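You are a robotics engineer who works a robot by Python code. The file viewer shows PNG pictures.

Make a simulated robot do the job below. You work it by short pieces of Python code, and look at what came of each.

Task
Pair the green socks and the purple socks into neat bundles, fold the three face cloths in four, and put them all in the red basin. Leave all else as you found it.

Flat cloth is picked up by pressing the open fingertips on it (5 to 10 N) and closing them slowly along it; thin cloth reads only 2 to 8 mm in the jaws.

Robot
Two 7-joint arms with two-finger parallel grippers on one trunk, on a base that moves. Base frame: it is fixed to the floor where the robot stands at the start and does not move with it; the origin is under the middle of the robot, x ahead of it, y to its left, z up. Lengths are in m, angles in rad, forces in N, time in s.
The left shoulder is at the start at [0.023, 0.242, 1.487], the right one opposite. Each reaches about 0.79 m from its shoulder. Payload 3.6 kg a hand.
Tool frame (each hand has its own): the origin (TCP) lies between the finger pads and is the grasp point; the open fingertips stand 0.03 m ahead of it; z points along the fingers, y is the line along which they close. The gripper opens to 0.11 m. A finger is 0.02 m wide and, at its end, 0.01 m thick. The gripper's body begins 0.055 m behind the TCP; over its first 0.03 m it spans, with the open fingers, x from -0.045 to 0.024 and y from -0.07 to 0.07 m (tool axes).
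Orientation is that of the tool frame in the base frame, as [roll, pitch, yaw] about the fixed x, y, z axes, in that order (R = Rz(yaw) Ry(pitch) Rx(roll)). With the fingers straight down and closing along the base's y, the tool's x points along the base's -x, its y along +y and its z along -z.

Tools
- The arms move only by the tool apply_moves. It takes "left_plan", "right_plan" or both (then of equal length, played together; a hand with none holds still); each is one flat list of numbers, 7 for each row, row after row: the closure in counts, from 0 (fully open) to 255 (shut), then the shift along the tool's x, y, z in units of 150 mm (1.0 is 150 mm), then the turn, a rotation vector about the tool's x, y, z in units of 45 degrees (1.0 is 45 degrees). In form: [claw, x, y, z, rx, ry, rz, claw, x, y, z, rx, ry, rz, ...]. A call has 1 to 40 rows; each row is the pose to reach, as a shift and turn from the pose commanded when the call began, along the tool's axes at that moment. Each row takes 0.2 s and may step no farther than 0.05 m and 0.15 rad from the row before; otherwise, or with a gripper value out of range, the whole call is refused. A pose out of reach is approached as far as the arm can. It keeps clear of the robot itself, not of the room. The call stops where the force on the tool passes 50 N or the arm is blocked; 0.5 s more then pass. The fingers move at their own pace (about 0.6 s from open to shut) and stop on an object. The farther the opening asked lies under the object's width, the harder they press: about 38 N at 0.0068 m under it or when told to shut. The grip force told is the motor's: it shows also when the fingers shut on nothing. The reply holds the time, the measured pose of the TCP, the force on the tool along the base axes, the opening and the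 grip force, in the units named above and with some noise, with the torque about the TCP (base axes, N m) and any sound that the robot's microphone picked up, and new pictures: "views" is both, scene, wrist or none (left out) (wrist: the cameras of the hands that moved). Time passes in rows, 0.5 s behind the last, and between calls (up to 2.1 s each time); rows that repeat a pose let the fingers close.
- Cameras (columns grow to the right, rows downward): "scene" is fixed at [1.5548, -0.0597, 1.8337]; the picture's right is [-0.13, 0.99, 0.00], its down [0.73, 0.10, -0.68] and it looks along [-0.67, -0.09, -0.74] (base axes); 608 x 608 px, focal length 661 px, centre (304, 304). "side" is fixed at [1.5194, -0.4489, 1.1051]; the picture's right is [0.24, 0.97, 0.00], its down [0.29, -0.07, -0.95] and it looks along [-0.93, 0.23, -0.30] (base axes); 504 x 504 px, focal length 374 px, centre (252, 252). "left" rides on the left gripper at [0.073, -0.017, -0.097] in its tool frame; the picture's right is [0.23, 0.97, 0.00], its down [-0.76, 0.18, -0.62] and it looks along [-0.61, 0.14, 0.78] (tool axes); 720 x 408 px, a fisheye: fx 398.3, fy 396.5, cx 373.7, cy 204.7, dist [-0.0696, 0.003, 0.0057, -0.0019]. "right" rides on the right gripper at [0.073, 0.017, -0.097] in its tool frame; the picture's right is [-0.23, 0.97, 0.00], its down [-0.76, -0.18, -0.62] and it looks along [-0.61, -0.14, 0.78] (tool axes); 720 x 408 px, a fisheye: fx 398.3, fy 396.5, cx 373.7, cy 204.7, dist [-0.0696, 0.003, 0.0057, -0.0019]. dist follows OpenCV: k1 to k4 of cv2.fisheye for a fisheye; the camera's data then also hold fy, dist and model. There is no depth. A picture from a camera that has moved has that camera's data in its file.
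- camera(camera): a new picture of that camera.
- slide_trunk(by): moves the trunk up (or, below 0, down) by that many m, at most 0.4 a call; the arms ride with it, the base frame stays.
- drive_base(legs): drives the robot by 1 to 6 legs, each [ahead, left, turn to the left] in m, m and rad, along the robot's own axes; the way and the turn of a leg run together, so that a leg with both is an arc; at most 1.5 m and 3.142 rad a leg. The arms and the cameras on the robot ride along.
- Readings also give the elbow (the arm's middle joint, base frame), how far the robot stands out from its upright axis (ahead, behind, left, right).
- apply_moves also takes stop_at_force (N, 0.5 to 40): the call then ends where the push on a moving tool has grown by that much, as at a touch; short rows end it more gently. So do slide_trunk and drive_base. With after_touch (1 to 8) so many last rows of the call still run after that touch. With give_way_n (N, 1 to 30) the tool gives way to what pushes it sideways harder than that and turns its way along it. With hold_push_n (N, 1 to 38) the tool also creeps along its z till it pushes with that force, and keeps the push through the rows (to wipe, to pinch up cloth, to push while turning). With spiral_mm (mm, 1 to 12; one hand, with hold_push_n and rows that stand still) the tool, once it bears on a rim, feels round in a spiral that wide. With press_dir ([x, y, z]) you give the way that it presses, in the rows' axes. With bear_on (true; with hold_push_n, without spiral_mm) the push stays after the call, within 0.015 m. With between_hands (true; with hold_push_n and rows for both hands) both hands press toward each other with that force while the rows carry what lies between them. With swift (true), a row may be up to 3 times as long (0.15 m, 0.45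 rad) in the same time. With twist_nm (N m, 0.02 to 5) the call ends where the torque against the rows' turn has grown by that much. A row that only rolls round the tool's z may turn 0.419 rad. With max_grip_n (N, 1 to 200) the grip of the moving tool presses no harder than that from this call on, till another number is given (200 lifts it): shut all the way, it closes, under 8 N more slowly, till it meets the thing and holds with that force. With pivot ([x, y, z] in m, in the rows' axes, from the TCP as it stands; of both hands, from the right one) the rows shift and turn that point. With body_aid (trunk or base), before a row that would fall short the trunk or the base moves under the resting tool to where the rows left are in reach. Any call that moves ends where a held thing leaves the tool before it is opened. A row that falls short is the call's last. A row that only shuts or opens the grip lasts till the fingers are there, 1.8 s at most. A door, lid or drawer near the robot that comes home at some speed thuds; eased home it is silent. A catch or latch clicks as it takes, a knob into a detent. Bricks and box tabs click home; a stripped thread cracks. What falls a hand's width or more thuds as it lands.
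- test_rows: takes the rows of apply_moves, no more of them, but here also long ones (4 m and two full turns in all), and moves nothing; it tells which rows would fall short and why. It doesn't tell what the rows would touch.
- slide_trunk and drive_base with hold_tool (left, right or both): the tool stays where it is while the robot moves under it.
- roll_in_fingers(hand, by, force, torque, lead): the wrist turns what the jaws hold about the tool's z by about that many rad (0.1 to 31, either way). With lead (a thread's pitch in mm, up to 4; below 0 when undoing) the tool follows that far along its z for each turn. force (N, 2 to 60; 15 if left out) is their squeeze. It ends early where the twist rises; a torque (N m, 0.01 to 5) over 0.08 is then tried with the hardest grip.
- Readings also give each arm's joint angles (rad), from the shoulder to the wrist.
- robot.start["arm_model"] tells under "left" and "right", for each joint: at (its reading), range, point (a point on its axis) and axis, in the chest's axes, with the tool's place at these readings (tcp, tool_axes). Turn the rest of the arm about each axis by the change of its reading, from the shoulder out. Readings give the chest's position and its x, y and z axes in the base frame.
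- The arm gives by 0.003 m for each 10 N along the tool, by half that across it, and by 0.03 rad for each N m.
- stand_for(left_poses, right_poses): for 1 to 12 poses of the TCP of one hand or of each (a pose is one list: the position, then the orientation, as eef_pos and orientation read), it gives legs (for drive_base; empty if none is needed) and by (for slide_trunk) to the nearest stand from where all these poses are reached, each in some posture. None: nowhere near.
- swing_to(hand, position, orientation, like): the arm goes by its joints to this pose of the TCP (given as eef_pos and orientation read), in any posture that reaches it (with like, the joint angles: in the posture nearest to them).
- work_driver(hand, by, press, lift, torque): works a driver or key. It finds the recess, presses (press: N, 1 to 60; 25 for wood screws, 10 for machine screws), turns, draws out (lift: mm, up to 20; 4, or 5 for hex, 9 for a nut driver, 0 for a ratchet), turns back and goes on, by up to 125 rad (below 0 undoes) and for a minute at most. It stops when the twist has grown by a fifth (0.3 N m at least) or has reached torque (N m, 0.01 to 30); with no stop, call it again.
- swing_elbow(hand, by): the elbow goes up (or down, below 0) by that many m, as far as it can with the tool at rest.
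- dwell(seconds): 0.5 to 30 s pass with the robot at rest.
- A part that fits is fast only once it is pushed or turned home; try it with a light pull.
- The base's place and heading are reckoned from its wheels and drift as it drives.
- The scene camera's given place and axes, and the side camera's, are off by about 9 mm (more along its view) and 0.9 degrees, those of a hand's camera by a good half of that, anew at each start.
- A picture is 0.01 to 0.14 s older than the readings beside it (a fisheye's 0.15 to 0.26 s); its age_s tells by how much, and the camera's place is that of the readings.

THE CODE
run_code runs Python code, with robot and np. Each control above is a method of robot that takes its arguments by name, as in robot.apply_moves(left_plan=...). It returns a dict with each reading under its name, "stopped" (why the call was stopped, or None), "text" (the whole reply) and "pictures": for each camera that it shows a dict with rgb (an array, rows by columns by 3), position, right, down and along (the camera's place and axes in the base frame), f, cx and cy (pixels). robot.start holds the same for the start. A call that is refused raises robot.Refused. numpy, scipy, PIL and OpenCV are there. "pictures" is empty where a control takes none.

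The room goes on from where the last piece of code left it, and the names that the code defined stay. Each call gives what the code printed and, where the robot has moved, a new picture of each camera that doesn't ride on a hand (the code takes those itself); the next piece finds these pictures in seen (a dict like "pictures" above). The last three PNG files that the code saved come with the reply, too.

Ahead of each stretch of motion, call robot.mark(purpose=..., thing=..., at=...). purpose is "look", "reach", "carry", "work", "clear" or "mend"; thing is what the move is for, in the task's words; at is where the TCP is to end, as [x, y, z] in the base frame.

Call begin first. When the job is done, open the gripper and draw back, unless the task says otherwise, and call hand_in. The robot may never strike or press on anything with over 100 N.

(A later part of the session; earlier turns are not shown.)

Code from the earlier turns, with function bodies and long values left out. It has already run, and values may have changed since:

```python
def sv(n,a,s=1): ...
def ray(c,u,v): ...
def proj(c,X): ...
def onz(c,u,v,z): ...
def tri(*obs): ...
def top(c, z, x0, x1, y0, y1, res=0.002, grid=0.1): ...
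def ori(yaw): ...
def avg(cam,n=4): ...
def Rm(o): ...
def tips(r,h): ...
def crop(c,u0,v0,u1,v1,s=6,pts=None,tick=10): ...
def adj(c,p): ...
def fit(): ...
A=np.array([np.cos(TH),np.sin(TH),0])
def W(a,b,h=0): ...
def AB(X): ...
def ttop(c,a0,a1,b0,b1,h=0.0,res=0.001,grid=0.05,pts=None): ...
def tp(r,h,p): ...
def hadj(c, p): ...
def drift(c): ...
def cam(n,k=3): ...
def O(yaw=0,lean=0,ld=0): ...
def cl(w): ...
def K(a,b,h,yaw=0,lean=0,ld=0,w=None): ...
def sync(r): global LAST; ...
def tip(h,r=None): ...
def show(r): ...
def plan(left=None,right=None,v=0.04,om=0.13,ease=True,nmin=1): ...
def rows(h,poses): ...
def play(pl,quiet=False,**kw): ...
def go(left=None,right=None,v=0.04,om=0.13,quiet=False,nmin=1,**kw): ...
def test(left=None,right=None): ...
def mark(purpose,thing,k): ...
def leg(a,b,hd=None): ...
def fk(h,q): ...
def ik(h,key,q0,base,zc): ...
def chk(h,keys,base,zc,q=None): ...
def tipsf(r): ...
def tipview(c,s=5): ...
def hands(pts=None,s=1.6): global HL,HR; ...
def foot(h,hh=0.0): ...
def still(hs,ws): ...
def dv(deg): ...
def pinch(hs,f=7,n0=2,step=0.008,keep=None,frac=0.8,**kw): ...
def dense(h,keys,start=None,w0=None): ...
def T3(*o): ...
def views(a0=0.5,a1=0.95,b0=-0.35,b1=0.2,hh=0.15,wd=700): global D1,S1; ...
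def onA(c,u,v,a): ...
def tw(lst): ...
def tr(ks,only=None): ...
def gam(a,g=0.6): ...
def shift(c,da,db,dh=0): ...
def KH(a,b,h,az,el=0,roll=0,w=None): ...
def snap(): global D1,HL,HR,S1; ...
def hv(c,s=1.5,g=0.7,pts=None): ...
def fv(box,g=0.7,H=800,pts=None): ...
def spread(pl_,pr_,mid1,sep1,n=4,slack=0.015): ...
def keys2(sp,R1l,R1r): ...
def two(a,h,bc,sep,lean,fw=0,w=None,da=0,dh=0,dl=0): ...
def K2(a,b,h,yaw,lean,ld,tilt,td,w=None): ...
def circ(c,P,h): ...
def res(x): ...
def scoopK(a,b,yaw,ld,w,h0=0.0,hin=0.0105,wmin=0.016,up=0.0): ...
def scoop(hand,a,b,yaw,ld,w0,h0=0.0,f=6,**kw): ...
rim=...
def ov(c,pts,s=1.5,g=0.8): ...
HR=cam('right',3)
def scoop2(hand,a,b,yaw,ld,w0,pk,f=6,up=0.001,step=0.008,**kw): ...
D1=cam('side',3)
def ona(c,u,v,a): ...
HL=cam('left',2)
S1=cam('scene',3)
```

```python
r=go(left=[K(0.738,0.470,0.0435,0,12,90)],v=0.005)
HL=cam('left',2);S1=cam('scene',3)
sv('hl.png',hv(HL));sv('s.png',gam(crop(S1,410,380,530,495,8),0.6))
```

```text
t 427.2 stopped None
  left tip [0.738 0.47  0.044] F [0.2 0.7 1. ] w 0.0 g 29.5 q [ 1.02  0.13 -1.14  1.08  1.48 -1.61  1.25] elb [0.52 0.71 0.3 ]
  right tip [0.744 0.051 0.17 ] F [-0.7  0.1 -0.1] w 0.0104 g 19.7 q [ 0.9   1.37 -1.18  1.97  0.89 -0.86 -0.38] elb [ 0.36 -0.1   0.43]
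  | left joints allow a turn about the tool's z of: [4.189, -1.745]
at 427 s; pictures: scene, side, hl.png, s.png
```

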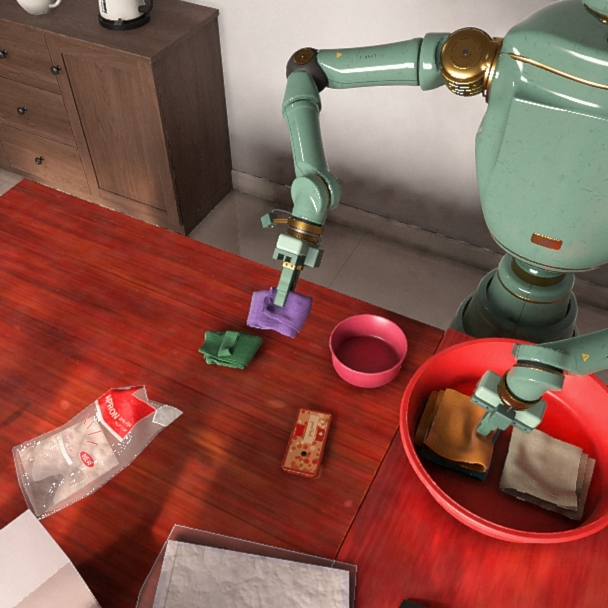

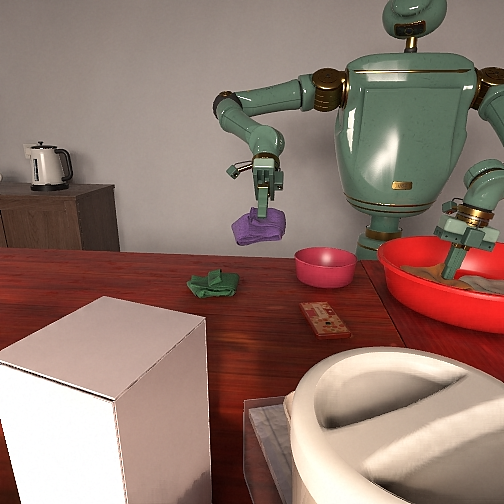

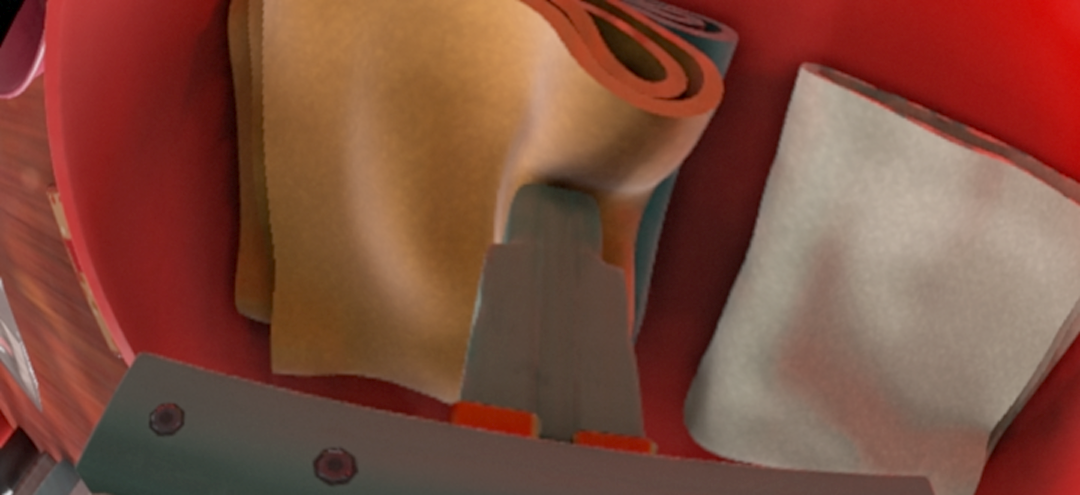

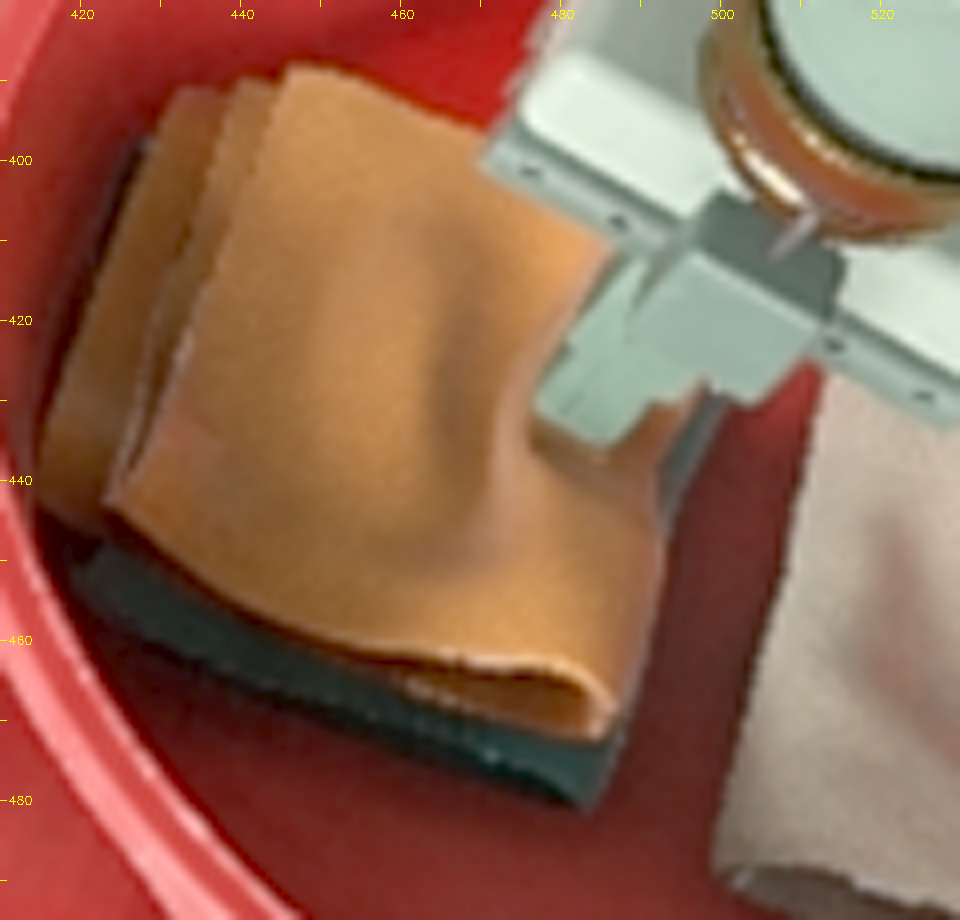

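```python
mark('clear','orange face cloth',W(0.66,0.80,0.18))
r=go(left=[K(0.738,0.471,0.075,0,12,90),K(0.73,0.51,0.13,0,12,90,w=0.02)],v=0.025)
HL=cam('left',3);S1=cam('scene',3);D1=cam('side',3)
sv('hl.png',hv(HL));sv('s.png',gam(crop(S1,405,380,530,495,8),0.6))
sv('d.png',gam(crop(D1,390,240,504,305,10),0.6))
```

```text
t 428.7 stopped None
  left tip [0.729 0.509 0.13 ] F [-0.1 -0.4 -0.2] w 0.02 g 0.2 q [ 1.1   0.31 -1.11  1.41  1.7  -1.86  1.5 ] elb [0.53 0.76 0.32]
  right tip [0.744 0.051 0.17 ] F [-0.7 -0.1  0. ] w 0.0104 g 19.6 q [ 0.9   1.37 -1.18  1.97  0.89 -0.86 -0.38] elb [ 0.36 -0.1   0.43]
  | left joints allow a turn about the tool's z of: [4.363, -1.571]
at 429 s; pictures: scene, side, hl.png, s.png, d.png
```

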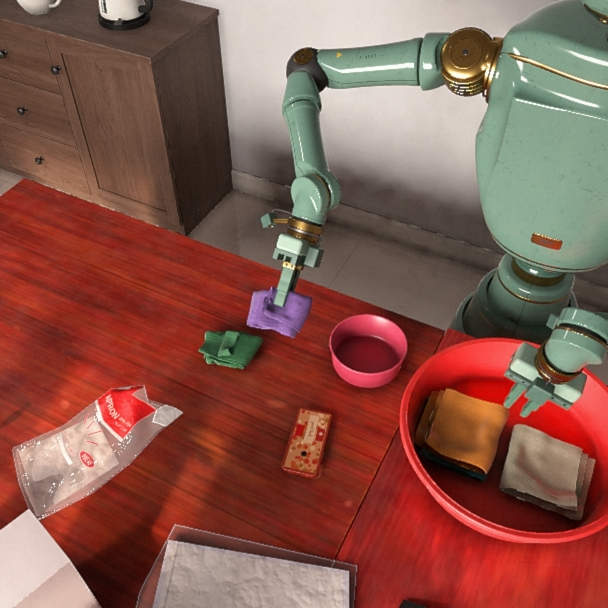

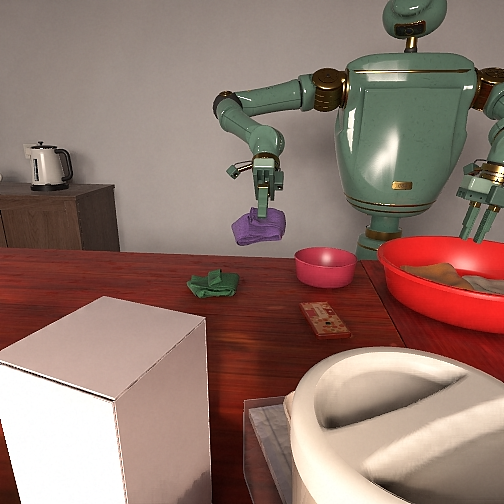

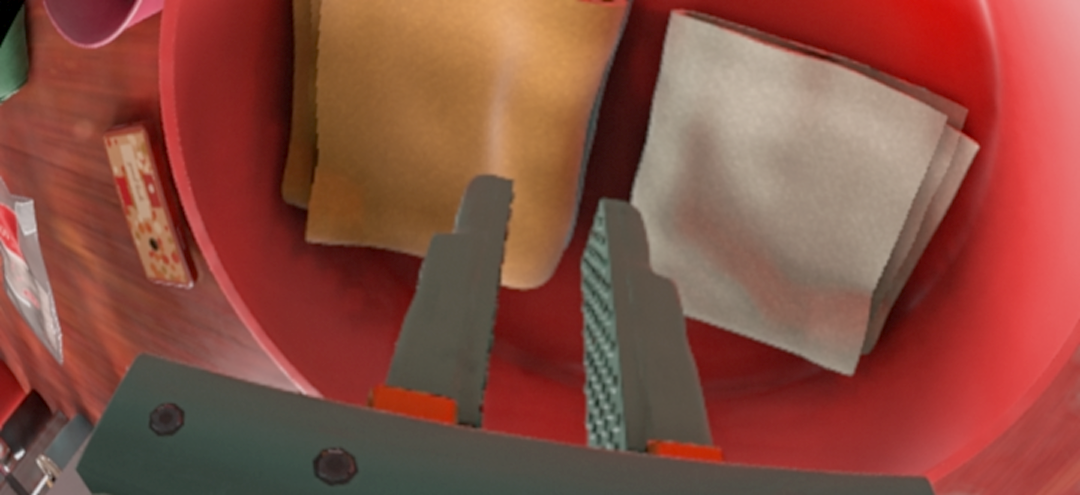

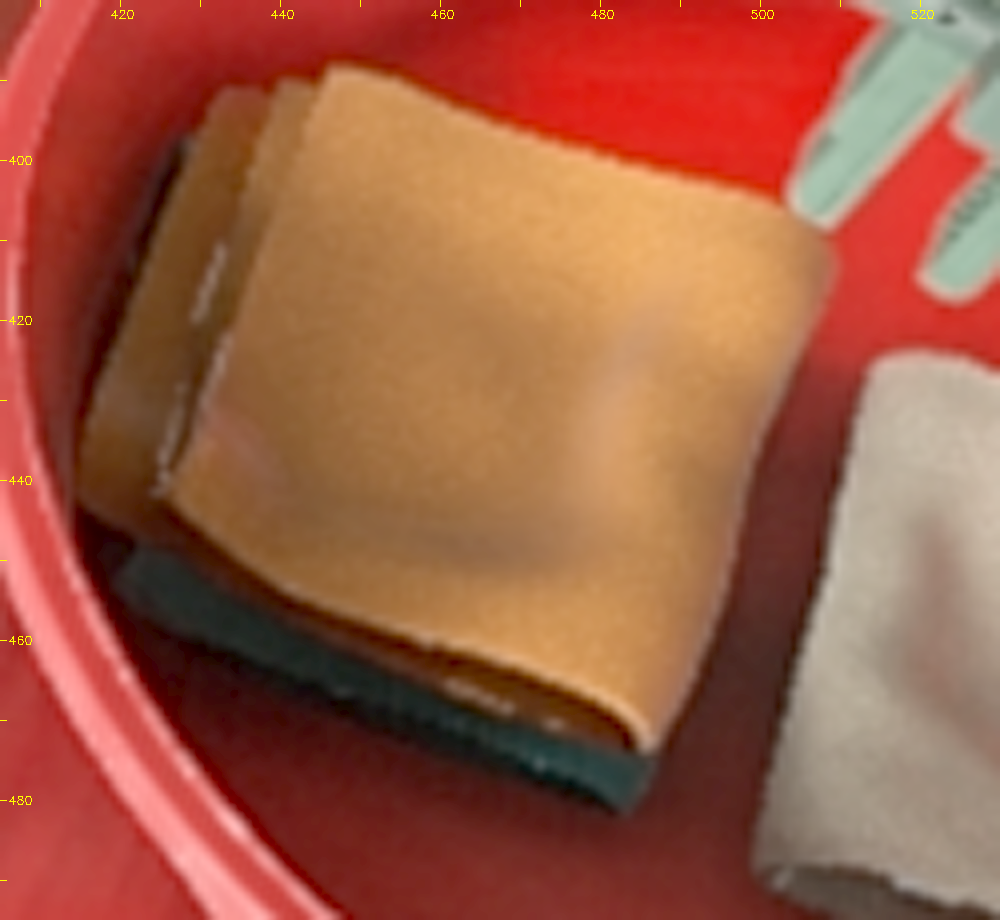

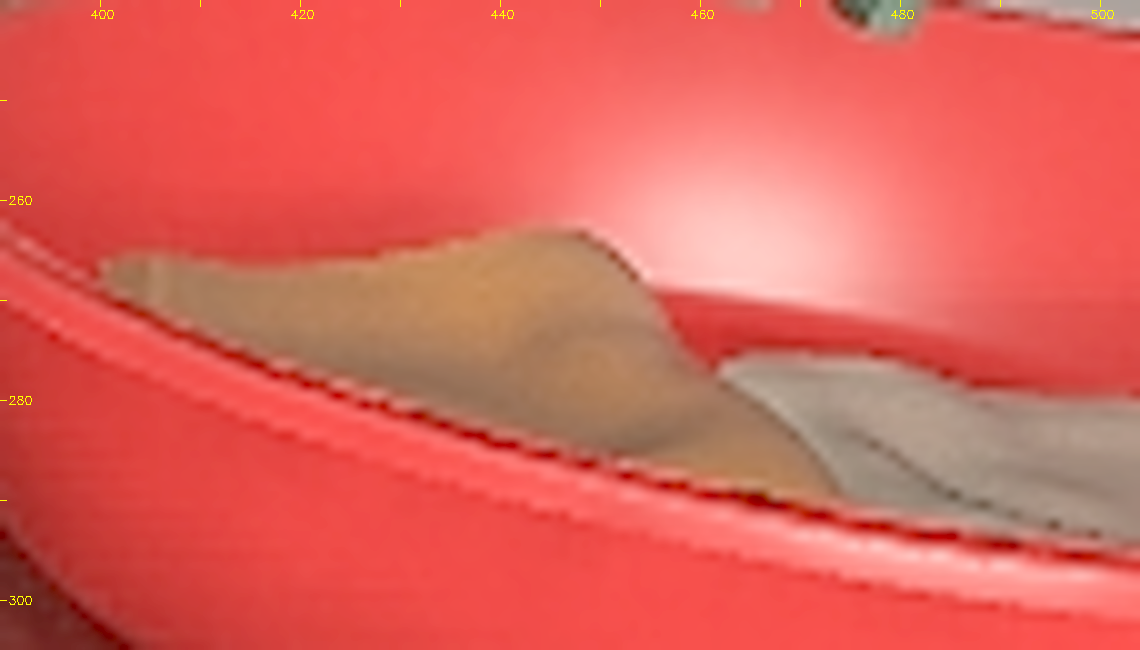

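```python
kr=[K(0.76,0.30,0.19,90,42,180),K(0.775,0.53,0.165,90,43,180),K(0.782,0.598,0.115,90,44,180)]
kl=[K(0.69,0.70,0.17,0,12,150,w=0.05),K(0.66,0.83,0.175,0,14,180,w=0.08),K(0.65,0.87,0.175,0,14,180,w=0.09)]
test(right=kr+[K(0.772,0.6,0.07,90,45,180),K(0.748,0.6,0.04,90,47,180),K(0.72,0.6,0.07,90,40,180)])
test(left=kl,right=kr)
```

```text
right hand would fall short: row 8, 9, 10, 11, 12, 13 (row 8: the arm would meet the other arm; short by 0.012 m and 0.0 rad; another posture of the arm reaches the last pose; with body_aid the robot looks for a place from which the rows are in reach)
every row is in reach
at 429 s; pictures: scene, side
```

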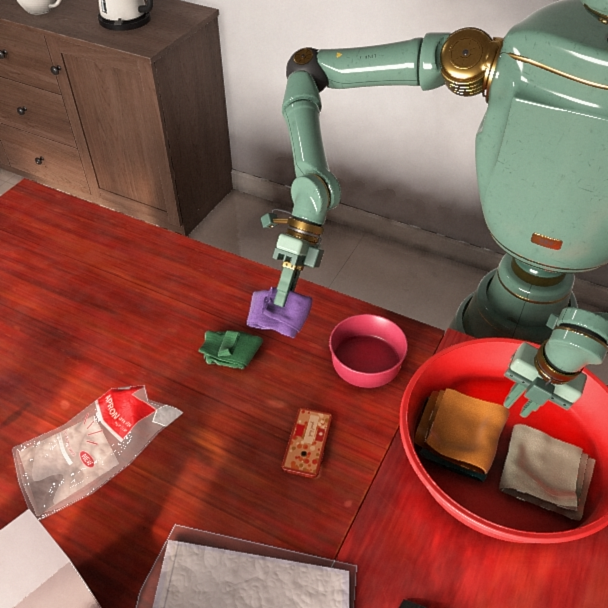

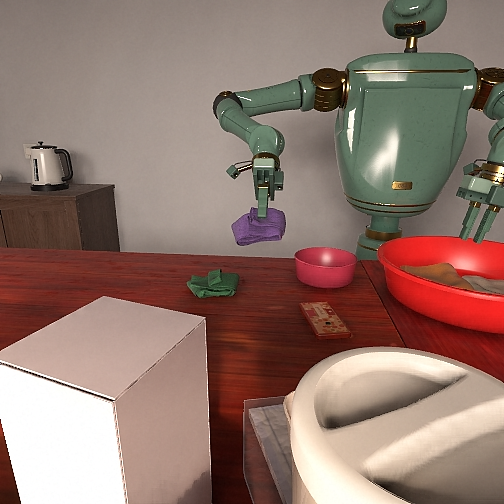

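```python
mark('carry','purple socks',W(0.748,0.6,0.04))
r=go(left=kl,right=kr,v=0.04)
snap();sv('hr.png',ov(HR,rim));sv('f.png',fv((0.62,0.9,0.45,0.7,0,0.2)))
test(right=[K(0.772,0.6,0.07,90,45,180),K(0.748,0.6,0.04,90,47,180),K(0.72,0.6,0.07,90,40,180)])
sv('t2.png',gam(ttop(HR,0.6,0.92,0.45,0.72,0.018,0.0005),0.7))
```

```text
t 432.3 stopped None
  left tip [0.651 0.87  0.174] F [ 0.  -0.3  0. ] w 0.0899 g 0.1 q [ 0.78  1.34 -0.85  1.95  1.65 -1.51  0.98] elb [0.34 0.99 0.42]
  right tip [0.782 0.598 0.115] F [-0.8  0.1  0.1] w 0.0104 g 19.4 q [ 1.1  -0.32 -1.48  0.91  0.64 -1.51  0.3 ] elb [0.52 0.33 0.33]
  | left joints allow a turn about the tool's z of: [3.84, -1.92]
  | right joints allow a turn about the tool's z of: [1.571, -3.491]
every row is in reach
at 433 s; pictures: scene, side, hr.png, f.png, t2.png
```

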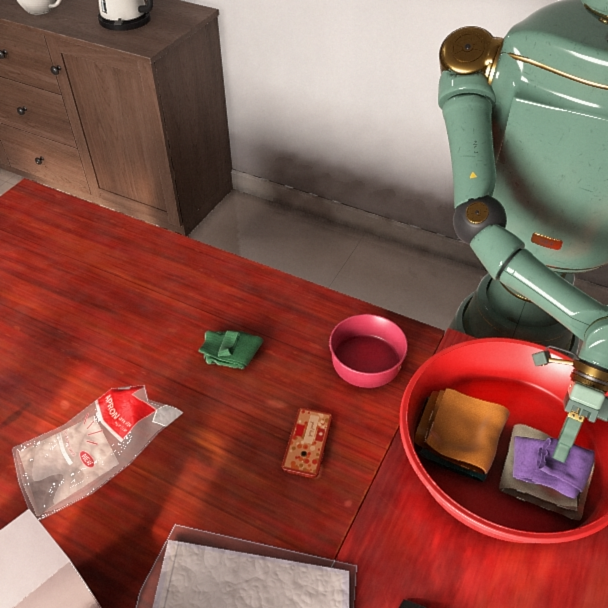

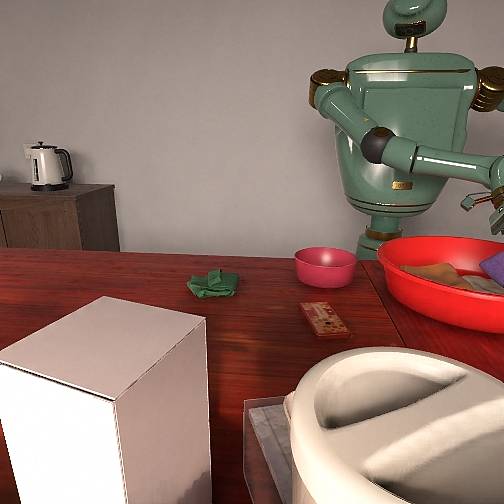

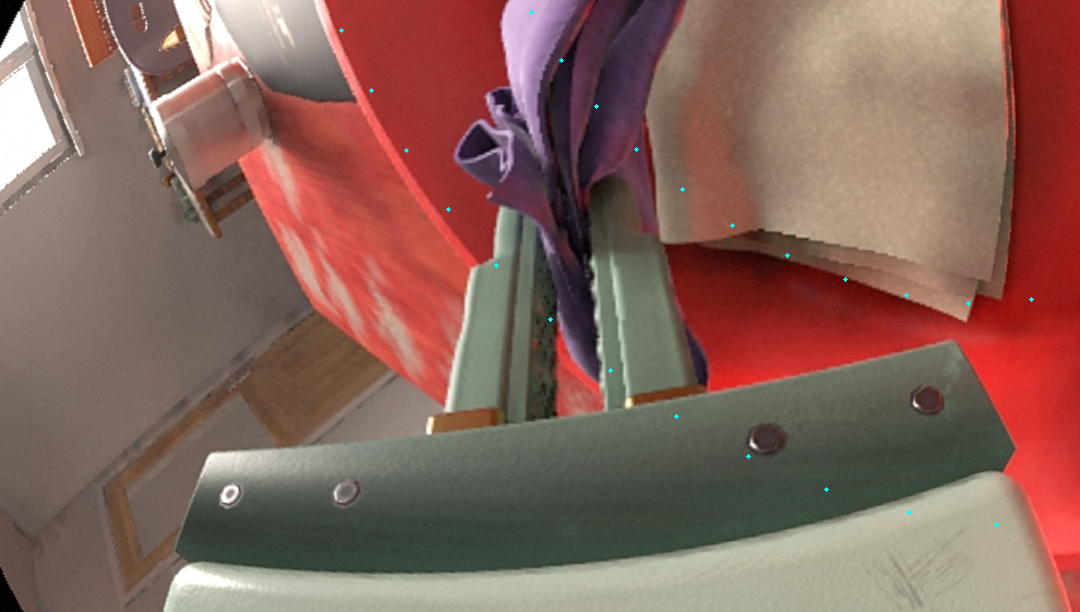

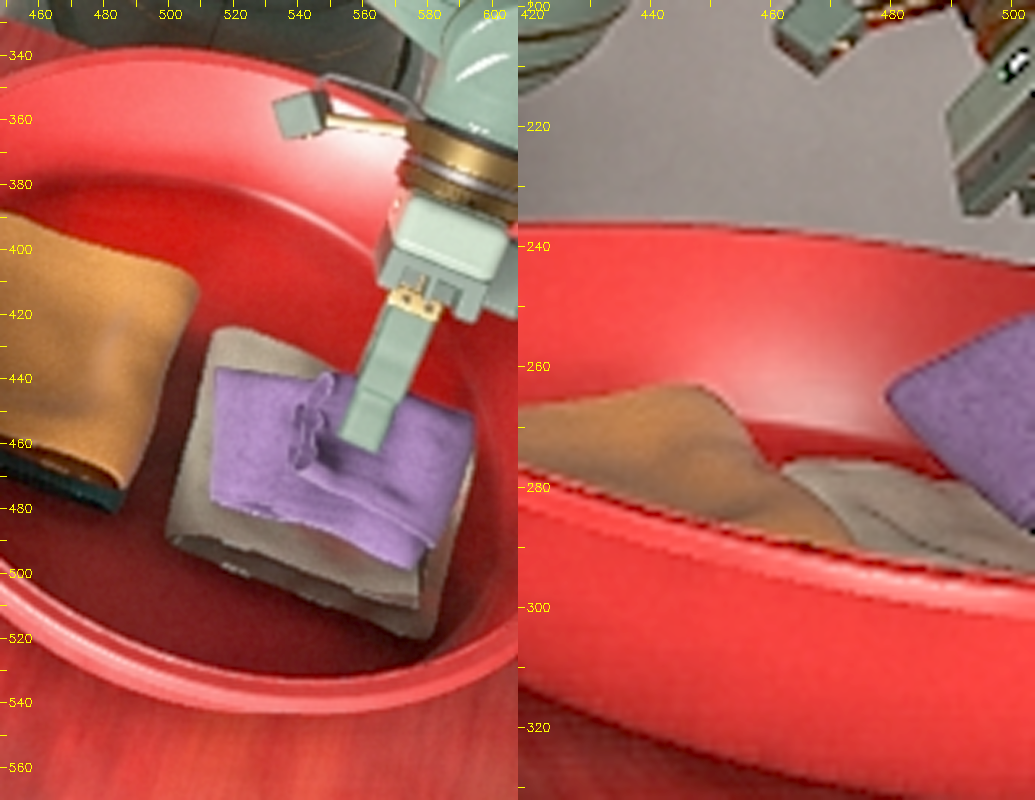

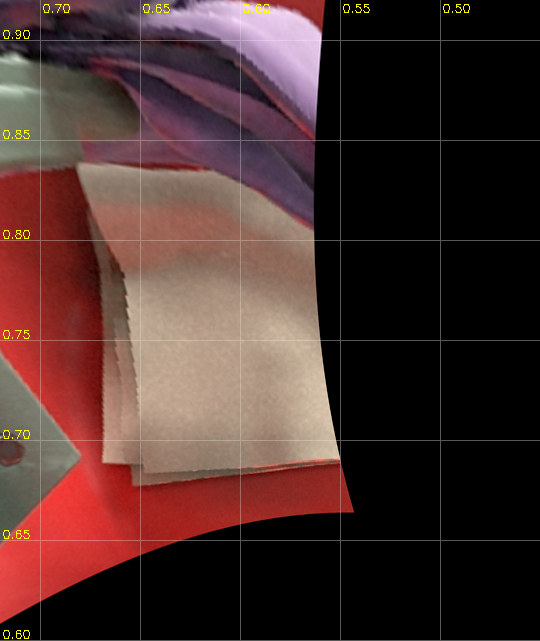

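```python
r=go(right=[K(0.773,0.602,0.078,90,46,180),K(0.755,0.602,0.053,90,48,180),K(0.742,0.602,0.038,90,49,180)],v=0.018,stop_at_force=8)
snap();a1=fv((0.66,0.86,0.48,0.7,0,0.1));h1=hv(HR,s=1.2)
sv('f.png',a1);sv('hr.png',h1)
```

```text
t 437.2 stopped None
  left tip [0.651 0.87  0.174] F [ 0.  -0.6 -0.2] w 0.0899 g 0.2 q [ 0.78  1.34 -0.85  1.95  1.65 -1.51  0.98] elb [0.34 0.99 0.42]
  right tip [0.742 0.603 0.038] F [-0.5 -0.3  1.1] w 0.0104 g 19.5 q [ 0.94 -0.37 -1.64  0.77  0.37 -1.37  0.48] elb [0.48 0.35 0.29]
  | right joints allow a turn about the tool's z of: [0.0, -3.665]
at 438 s; pictures: scene, side, f.png, hr.png
```

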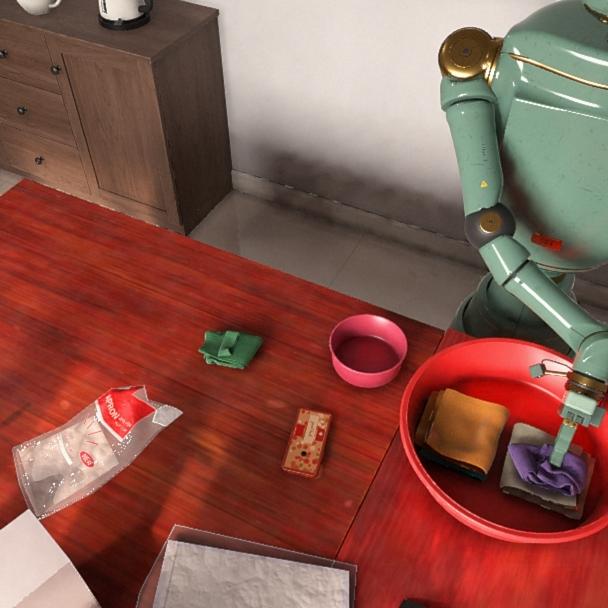

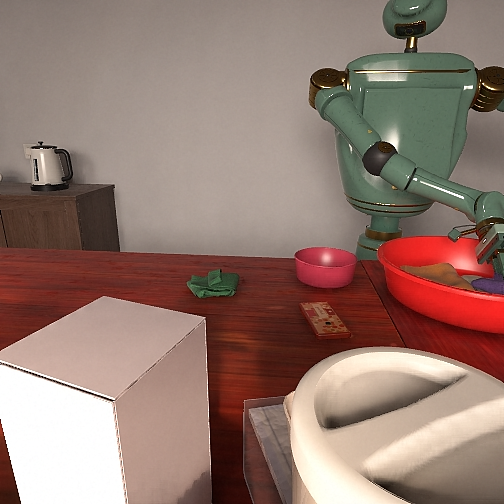

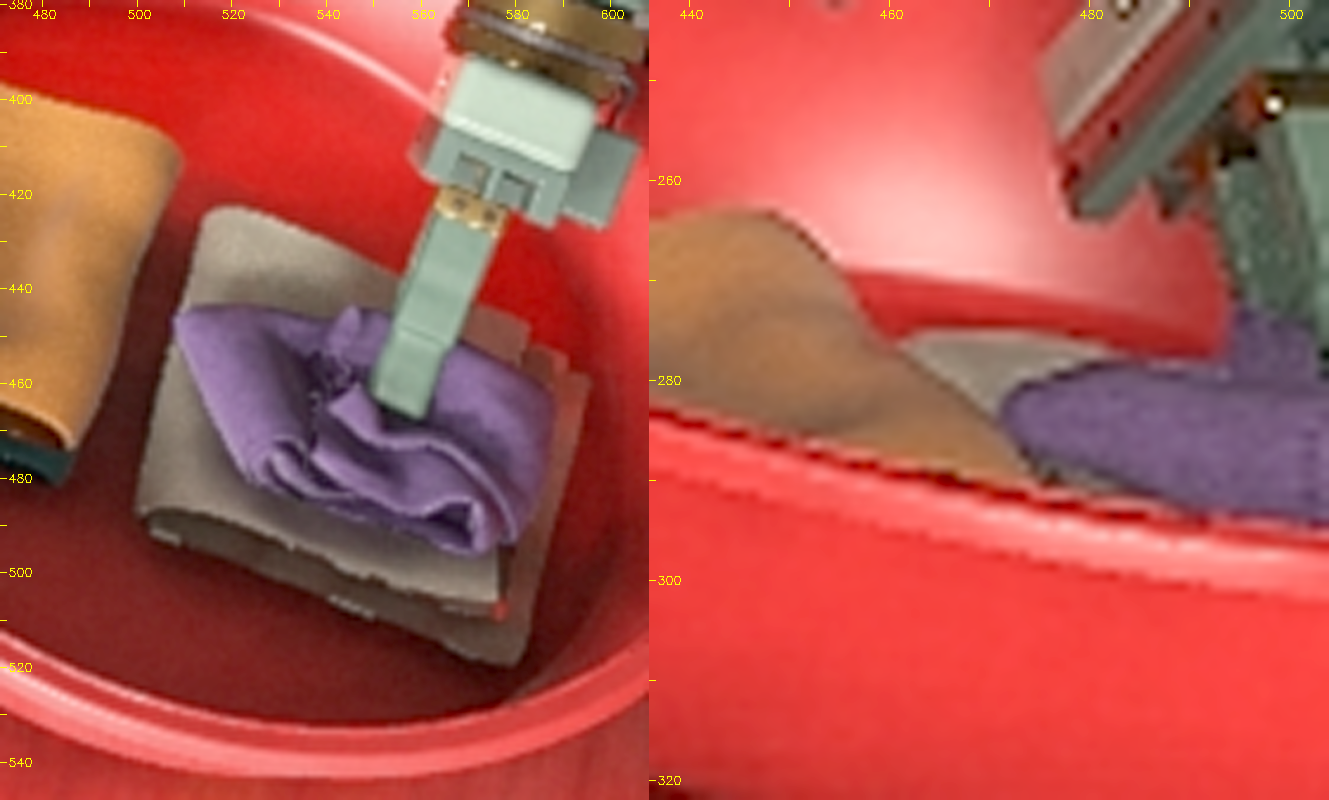

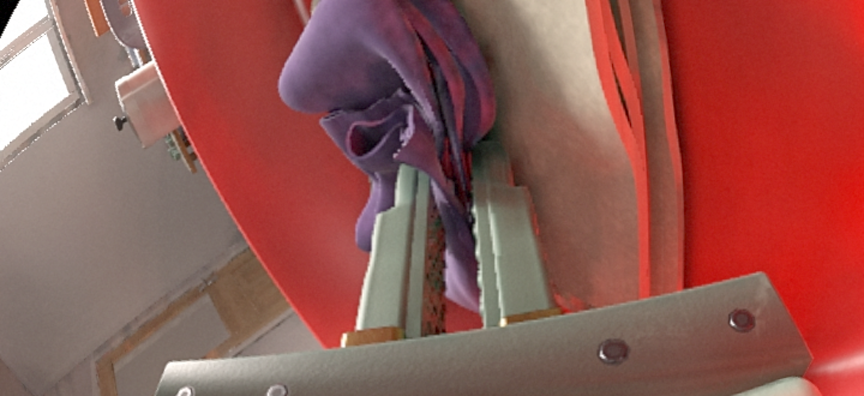

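```python
mark('clear','purple socks',W(0.70,0.57,0.14))
r=go(right=[K(0.742,0.603,0.049,90,47,180,w=0.04)],v=0.02,nmin=3,quiet=True)
r=go(right=[K(0.725,0.602,0.053,90,43,180,w=0.04),K(0.706,0.599,0.066,90,35,180,w=0.04),K(0.698,0.59,0.10,90,26,180,w=0.045),K(0.705,0.55,0.15,90,20,180,w=0.055)],v=0.02,stop_at_force=10)
HR=cam('right',2);S1=cam('scene',3);D1=cam('side',3)
sv('s.png',gam(crop(S1,405,375,608,535,5),0.6));sv('hr.png',hv(HR))
sv('g.png',np.hstack([gam(crop(S1,190,320,270,380,9),0.6),gam(crop(D1,175,255,255,315,9),0.6)]))
```

```text
t 444.7 stopped None
  left tip [0.651 0.87  0.174] F [-0.2 -0.3 -0.2] w 0.0899 g 0.0 q [ 0.78  1.34 -0.85  1.95  1.65 -1.51  0.99] elb [0.34 0.99 0.42]
  right tip [0.705 0.55  0.15 ] F [-0.5  0.1  0. ] w 0.0551 g 0.0 q [ 1.01 -0.16 -1.15  1.35  1.18 -2.14  0.37] elb [0.53 0.28 0.3 ]
  | right joints allow a turn about the tool's z of: [1.571, -3.491]
at 445 s; pictures: scene, side, s.png, hr.png, g.png
```

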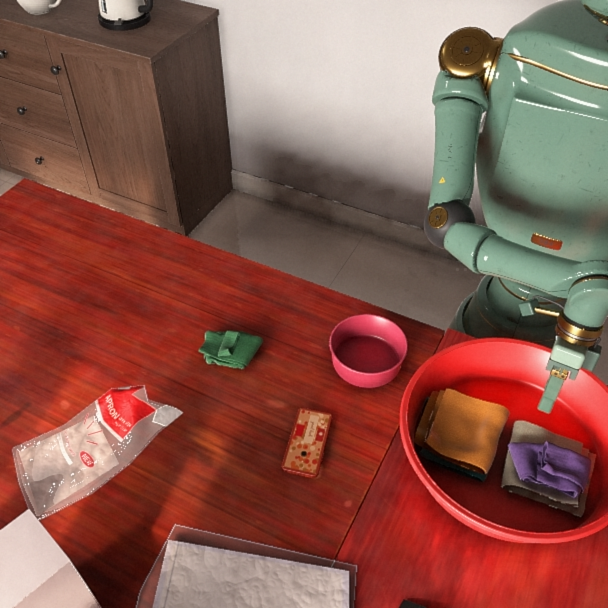

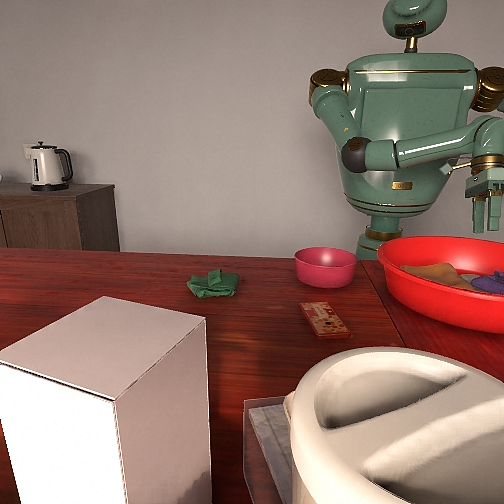

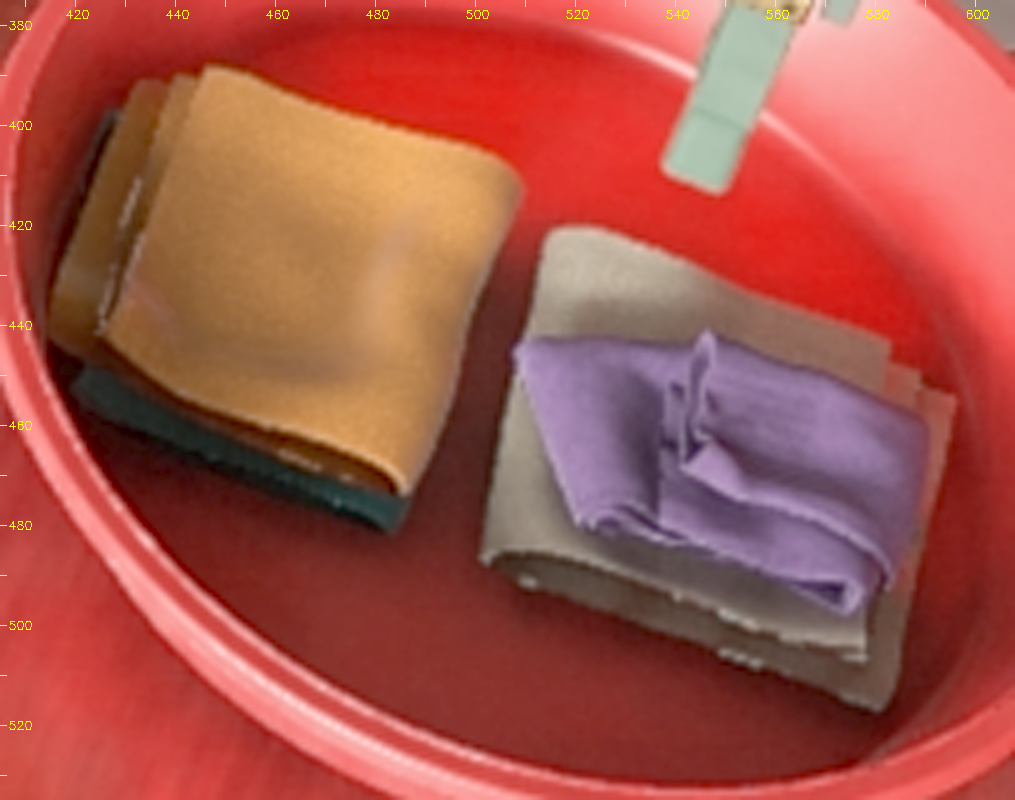

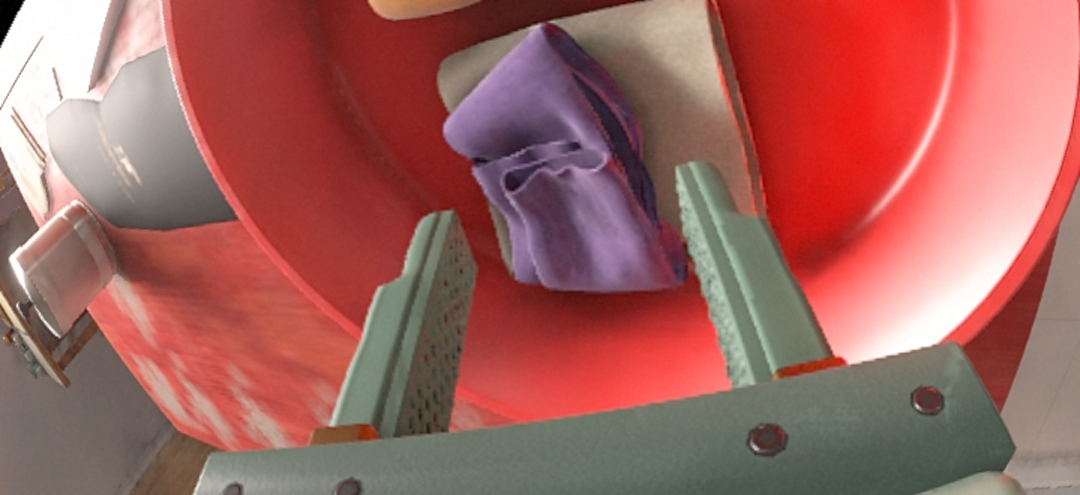

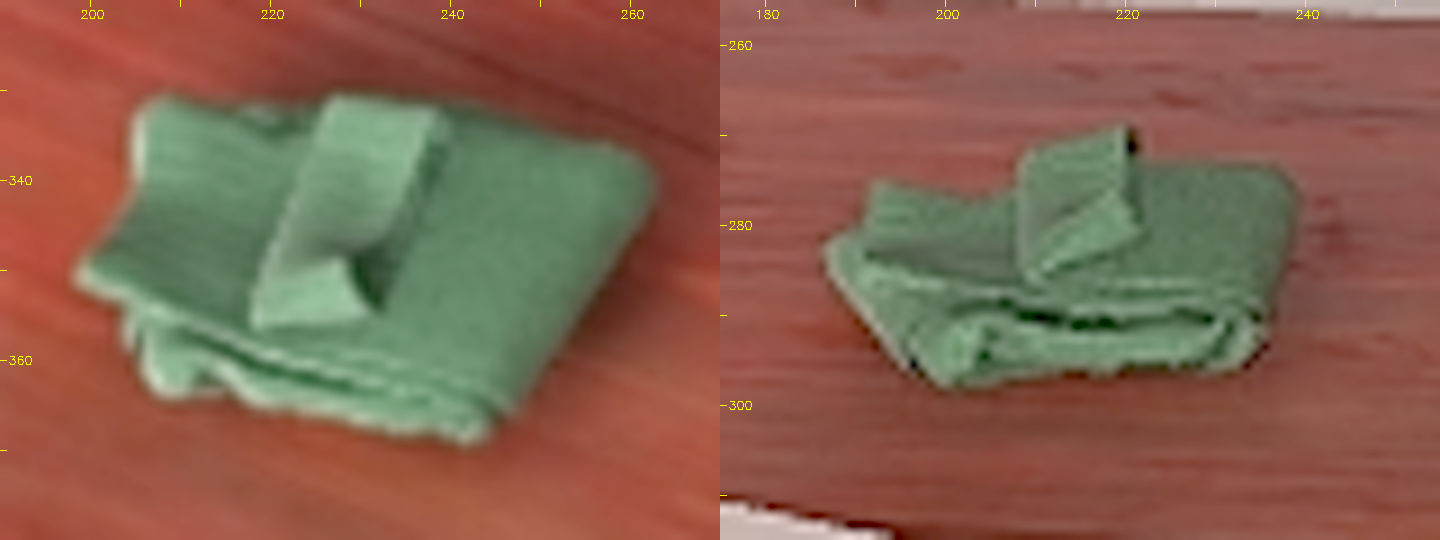

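```python
mark('reach','green socks',W(0.745,-0.05,0.015))
ks=[K(0.72,0.32,0.16,90,17,180,w=0.062),K(0.738,0.10,0.125,90,15,180,w=0.068),K(0.742,-0.005,0.07,90,14,180,w=0.07)]
test(right=ks+[K(0.742,-0.11,0.03,90,14,180,w=0.07),K(0.742,-0.05,0.012,90,12,180,w=0.07)])
r=go(right=ks,v=0.042)
HR=cam('right',3);S1=cam('scene',2);D1=cam('side',2)
sv('hr.png',hv(HR))
sv('t.png',gam(np.hstack([ttop(S1,0.67,0.87,-0.16,0.04,0.025,0.0004),ttop(HR,0.67,0.87,-0.146,0.054,0.004,0.0004),ttop(HR,0.67,0.87,-0.146,0.054,0.028,0.0004)]),0.65))
print(T3((S1,237,332),(D1,220,269)),T3((S1,226,331),(D1,209,272)),T3((S1,218,356),(D1,209,285.5)),T3((S1,227,349),(D1,218.5,276.5)),T3((S1,199,350),(D1,187,283)),T3((S1,207,331),(D1,192,275.5)))
```

```text
every row is in reach
t 448.1 stopped None
  left tip [0.651 0.869 0.174] F [-0.1 -0.1 -0.1] w 0.0899 g 0.0 q [ 0.78  1.34 -0.85  1.95  1.65 -1.51  0.98] elb [0.34 0.99 0.42]
  right tip [ 0.741 -0.005  0.071] F [0.1 0.1 0.1] w 0.0684 g 0.0 q [ 0.57  0.93 -0.52  1.41  1.4  -1.51 -0.93] elb [ 0.4  -0.04  0.32]
  | right joints allow a turn about the tool's z of: [4.014, -2.094]
(array([ 0.756, -0.062,  0.047]), array([0.001, 0.001])) (array([ 0.758, -0.088,  0.039]), array([0.001, 0.001])) (array([ 0.815, -0.075,  0.028]), array([0.001, 0.001])) (array([ 0.804, -0.057,  0.047]), array([0.001, 0.001])) (array([ 0.821, -0.12 ,  0.033]), array([0.005, 0.005])) (array([ 0.773, -0.126,  0.034]), array([0.001, 0.001]))
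at 448 s; pictures: scene, side, hr.png, t.png
```

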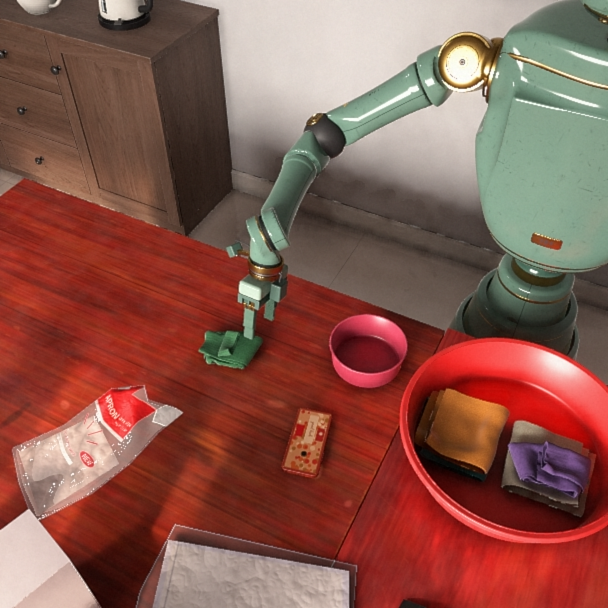

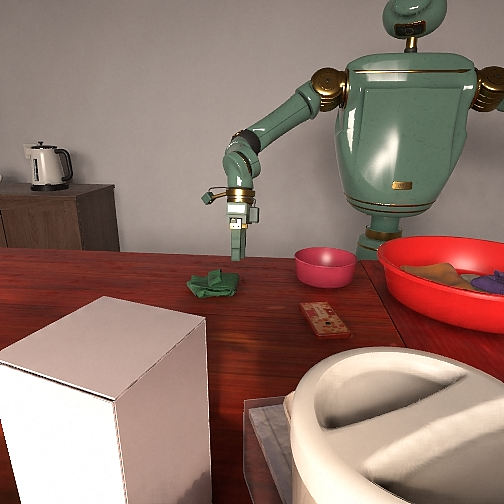

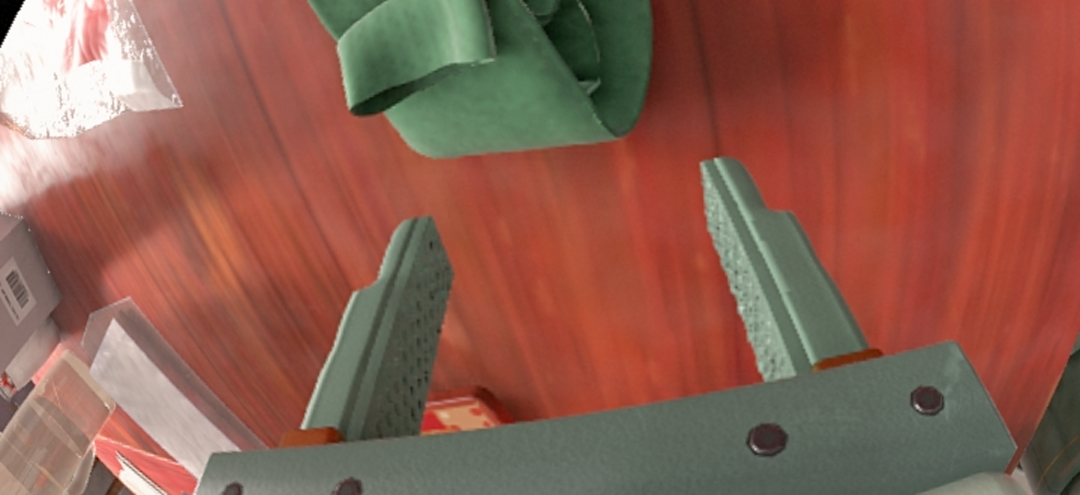

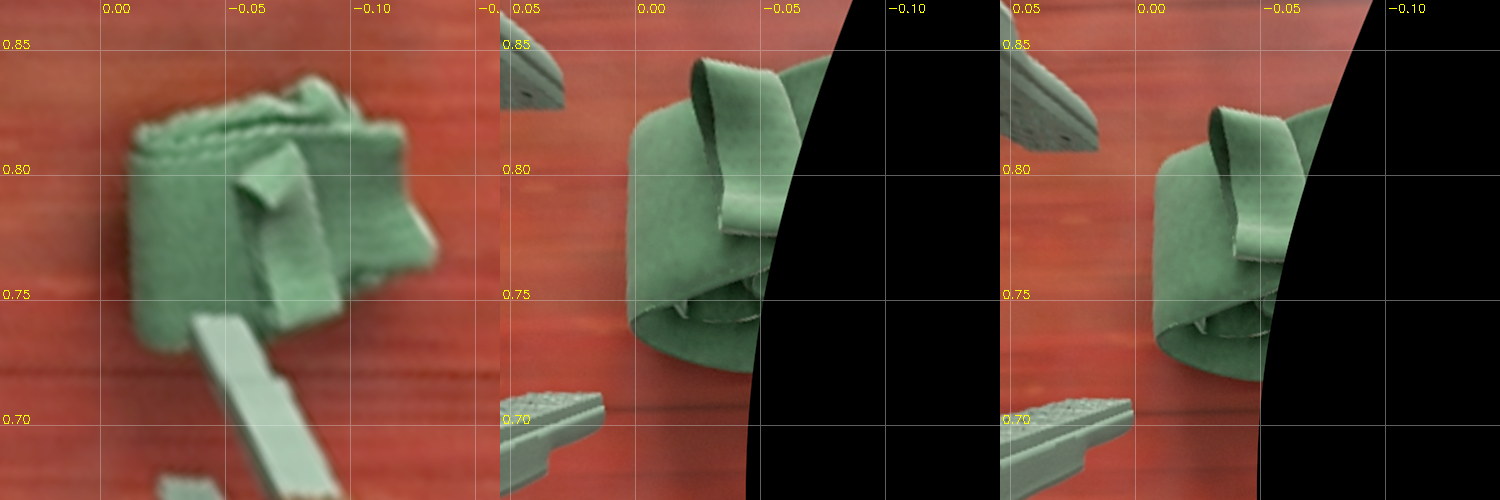

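```python
mark('work','green socks',K(0.745,-0.10,0.028,90,14,180))
ks=[K(0.745,-0.018,0.038,90,14,180,w=0.07),K(0.745,-0.04,0.0285,90,14,180),K(0.745,-0.07,0.0295,90,14,180),K(0.745,-0.10,0.029,90,14,180)]
r=go(right=ks,v=0.014)
HR=cam('right',2);S1=cam('scene',2);D1=cam('side',2)
sv('hr.png',hv(HR));sv('g.png',np.hstack([gam(crop(S1,185,315,270,380,8),0.6),gam(crop(D1,170,250,255,315,8),0.6)]))
```

```text
t 450.6 stopped None
  left tip [0.651 0.87  0.174] F [-0.2 -0.1 -0.1] w 0.0899 g 0.0 q [ 0.78  1.34 -0.85  1.95  1.65 -1.51  0.98] elb [0.34 0.99 0.42]
  right tip [ 0.745 -0.1    0.029] F [-0.3 -0.1  0.1] w 0.0684 g 0.0 q [ 0.66  0.87 -0.47  0.94  1.41 -1.34 -1.4 ] elb [ 0.42 -0.02  0.31]
  | right joints allow a turn about the tool's z of: [5.411, -1.571]
at 451 s; pictures: scene, side, hr.png, g.png
```

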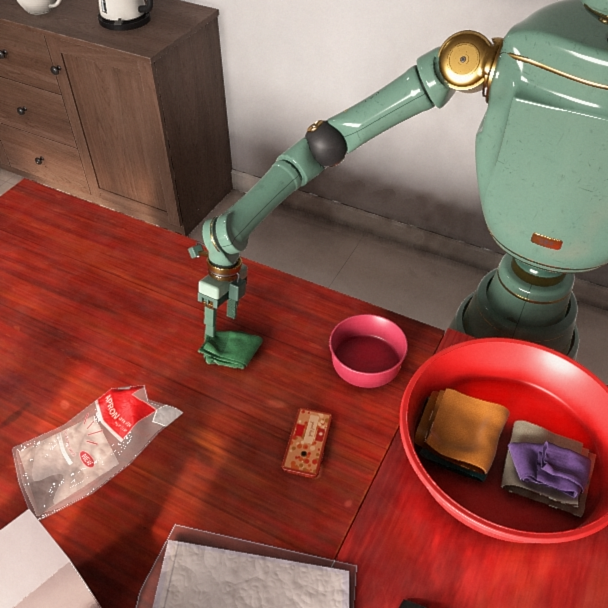

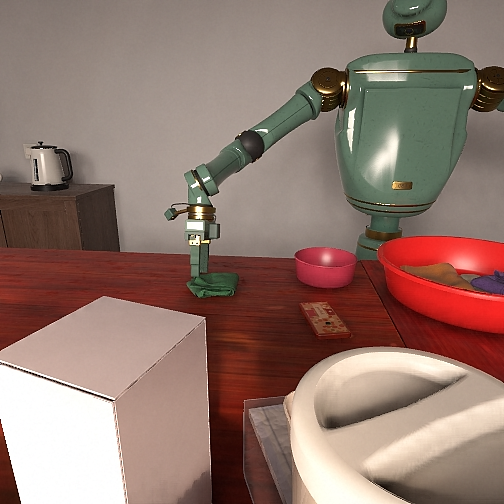

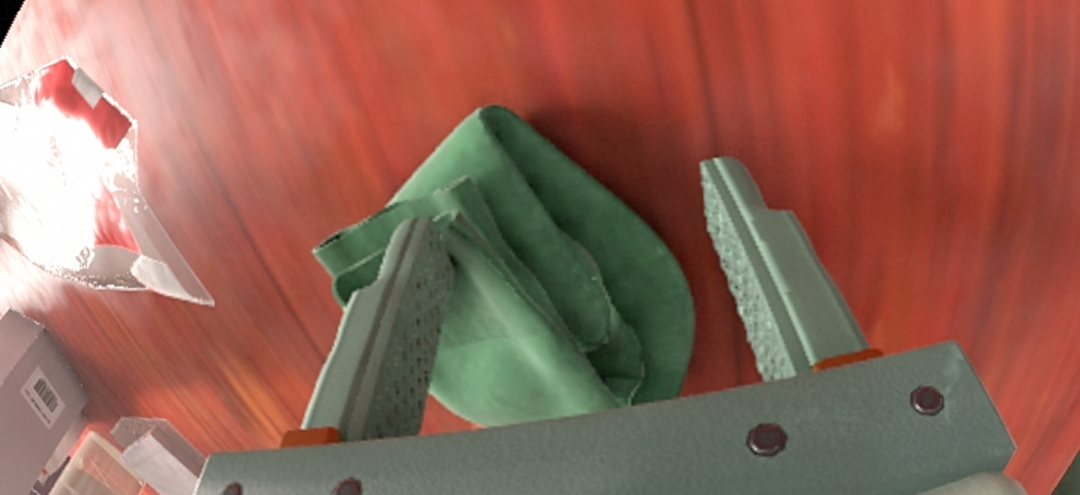

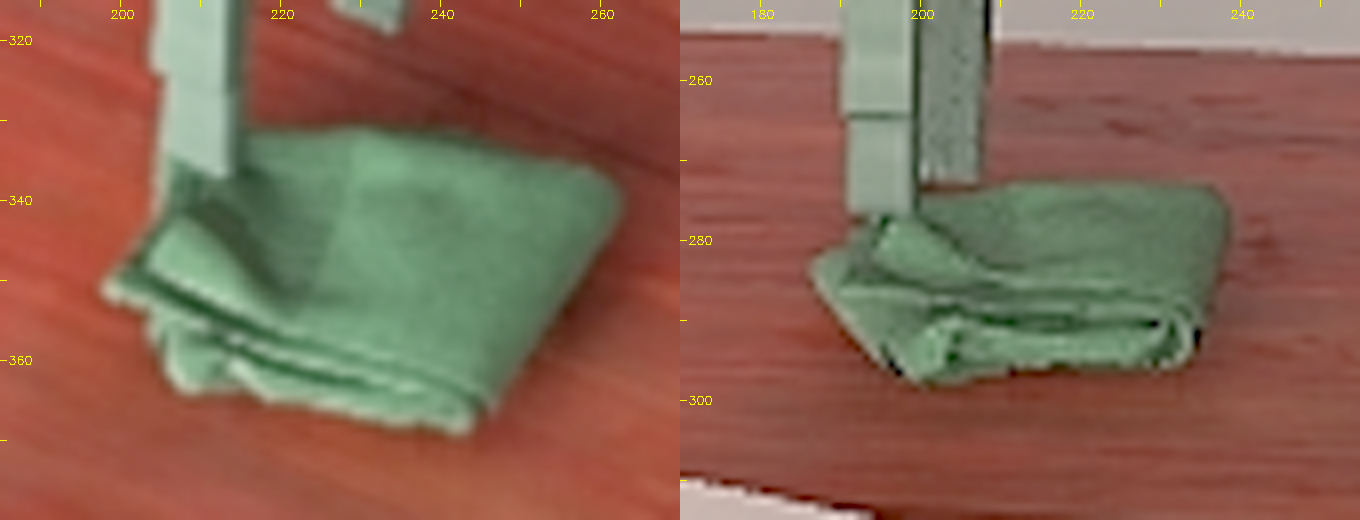

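```python
sv('t.png',gam(np.hstack([ttop(S1,0.67,0.87,-0.16,0.04,0.025,0.0004),ttop(HR,0.67,0.87,-0.146,0.054,0.004,0.0004),ttop(HR,0.67,0.87,-0.146,0.054,0.028,0.0004)]),0.65))
```

```text
at 451 s; pictures: t.png
```

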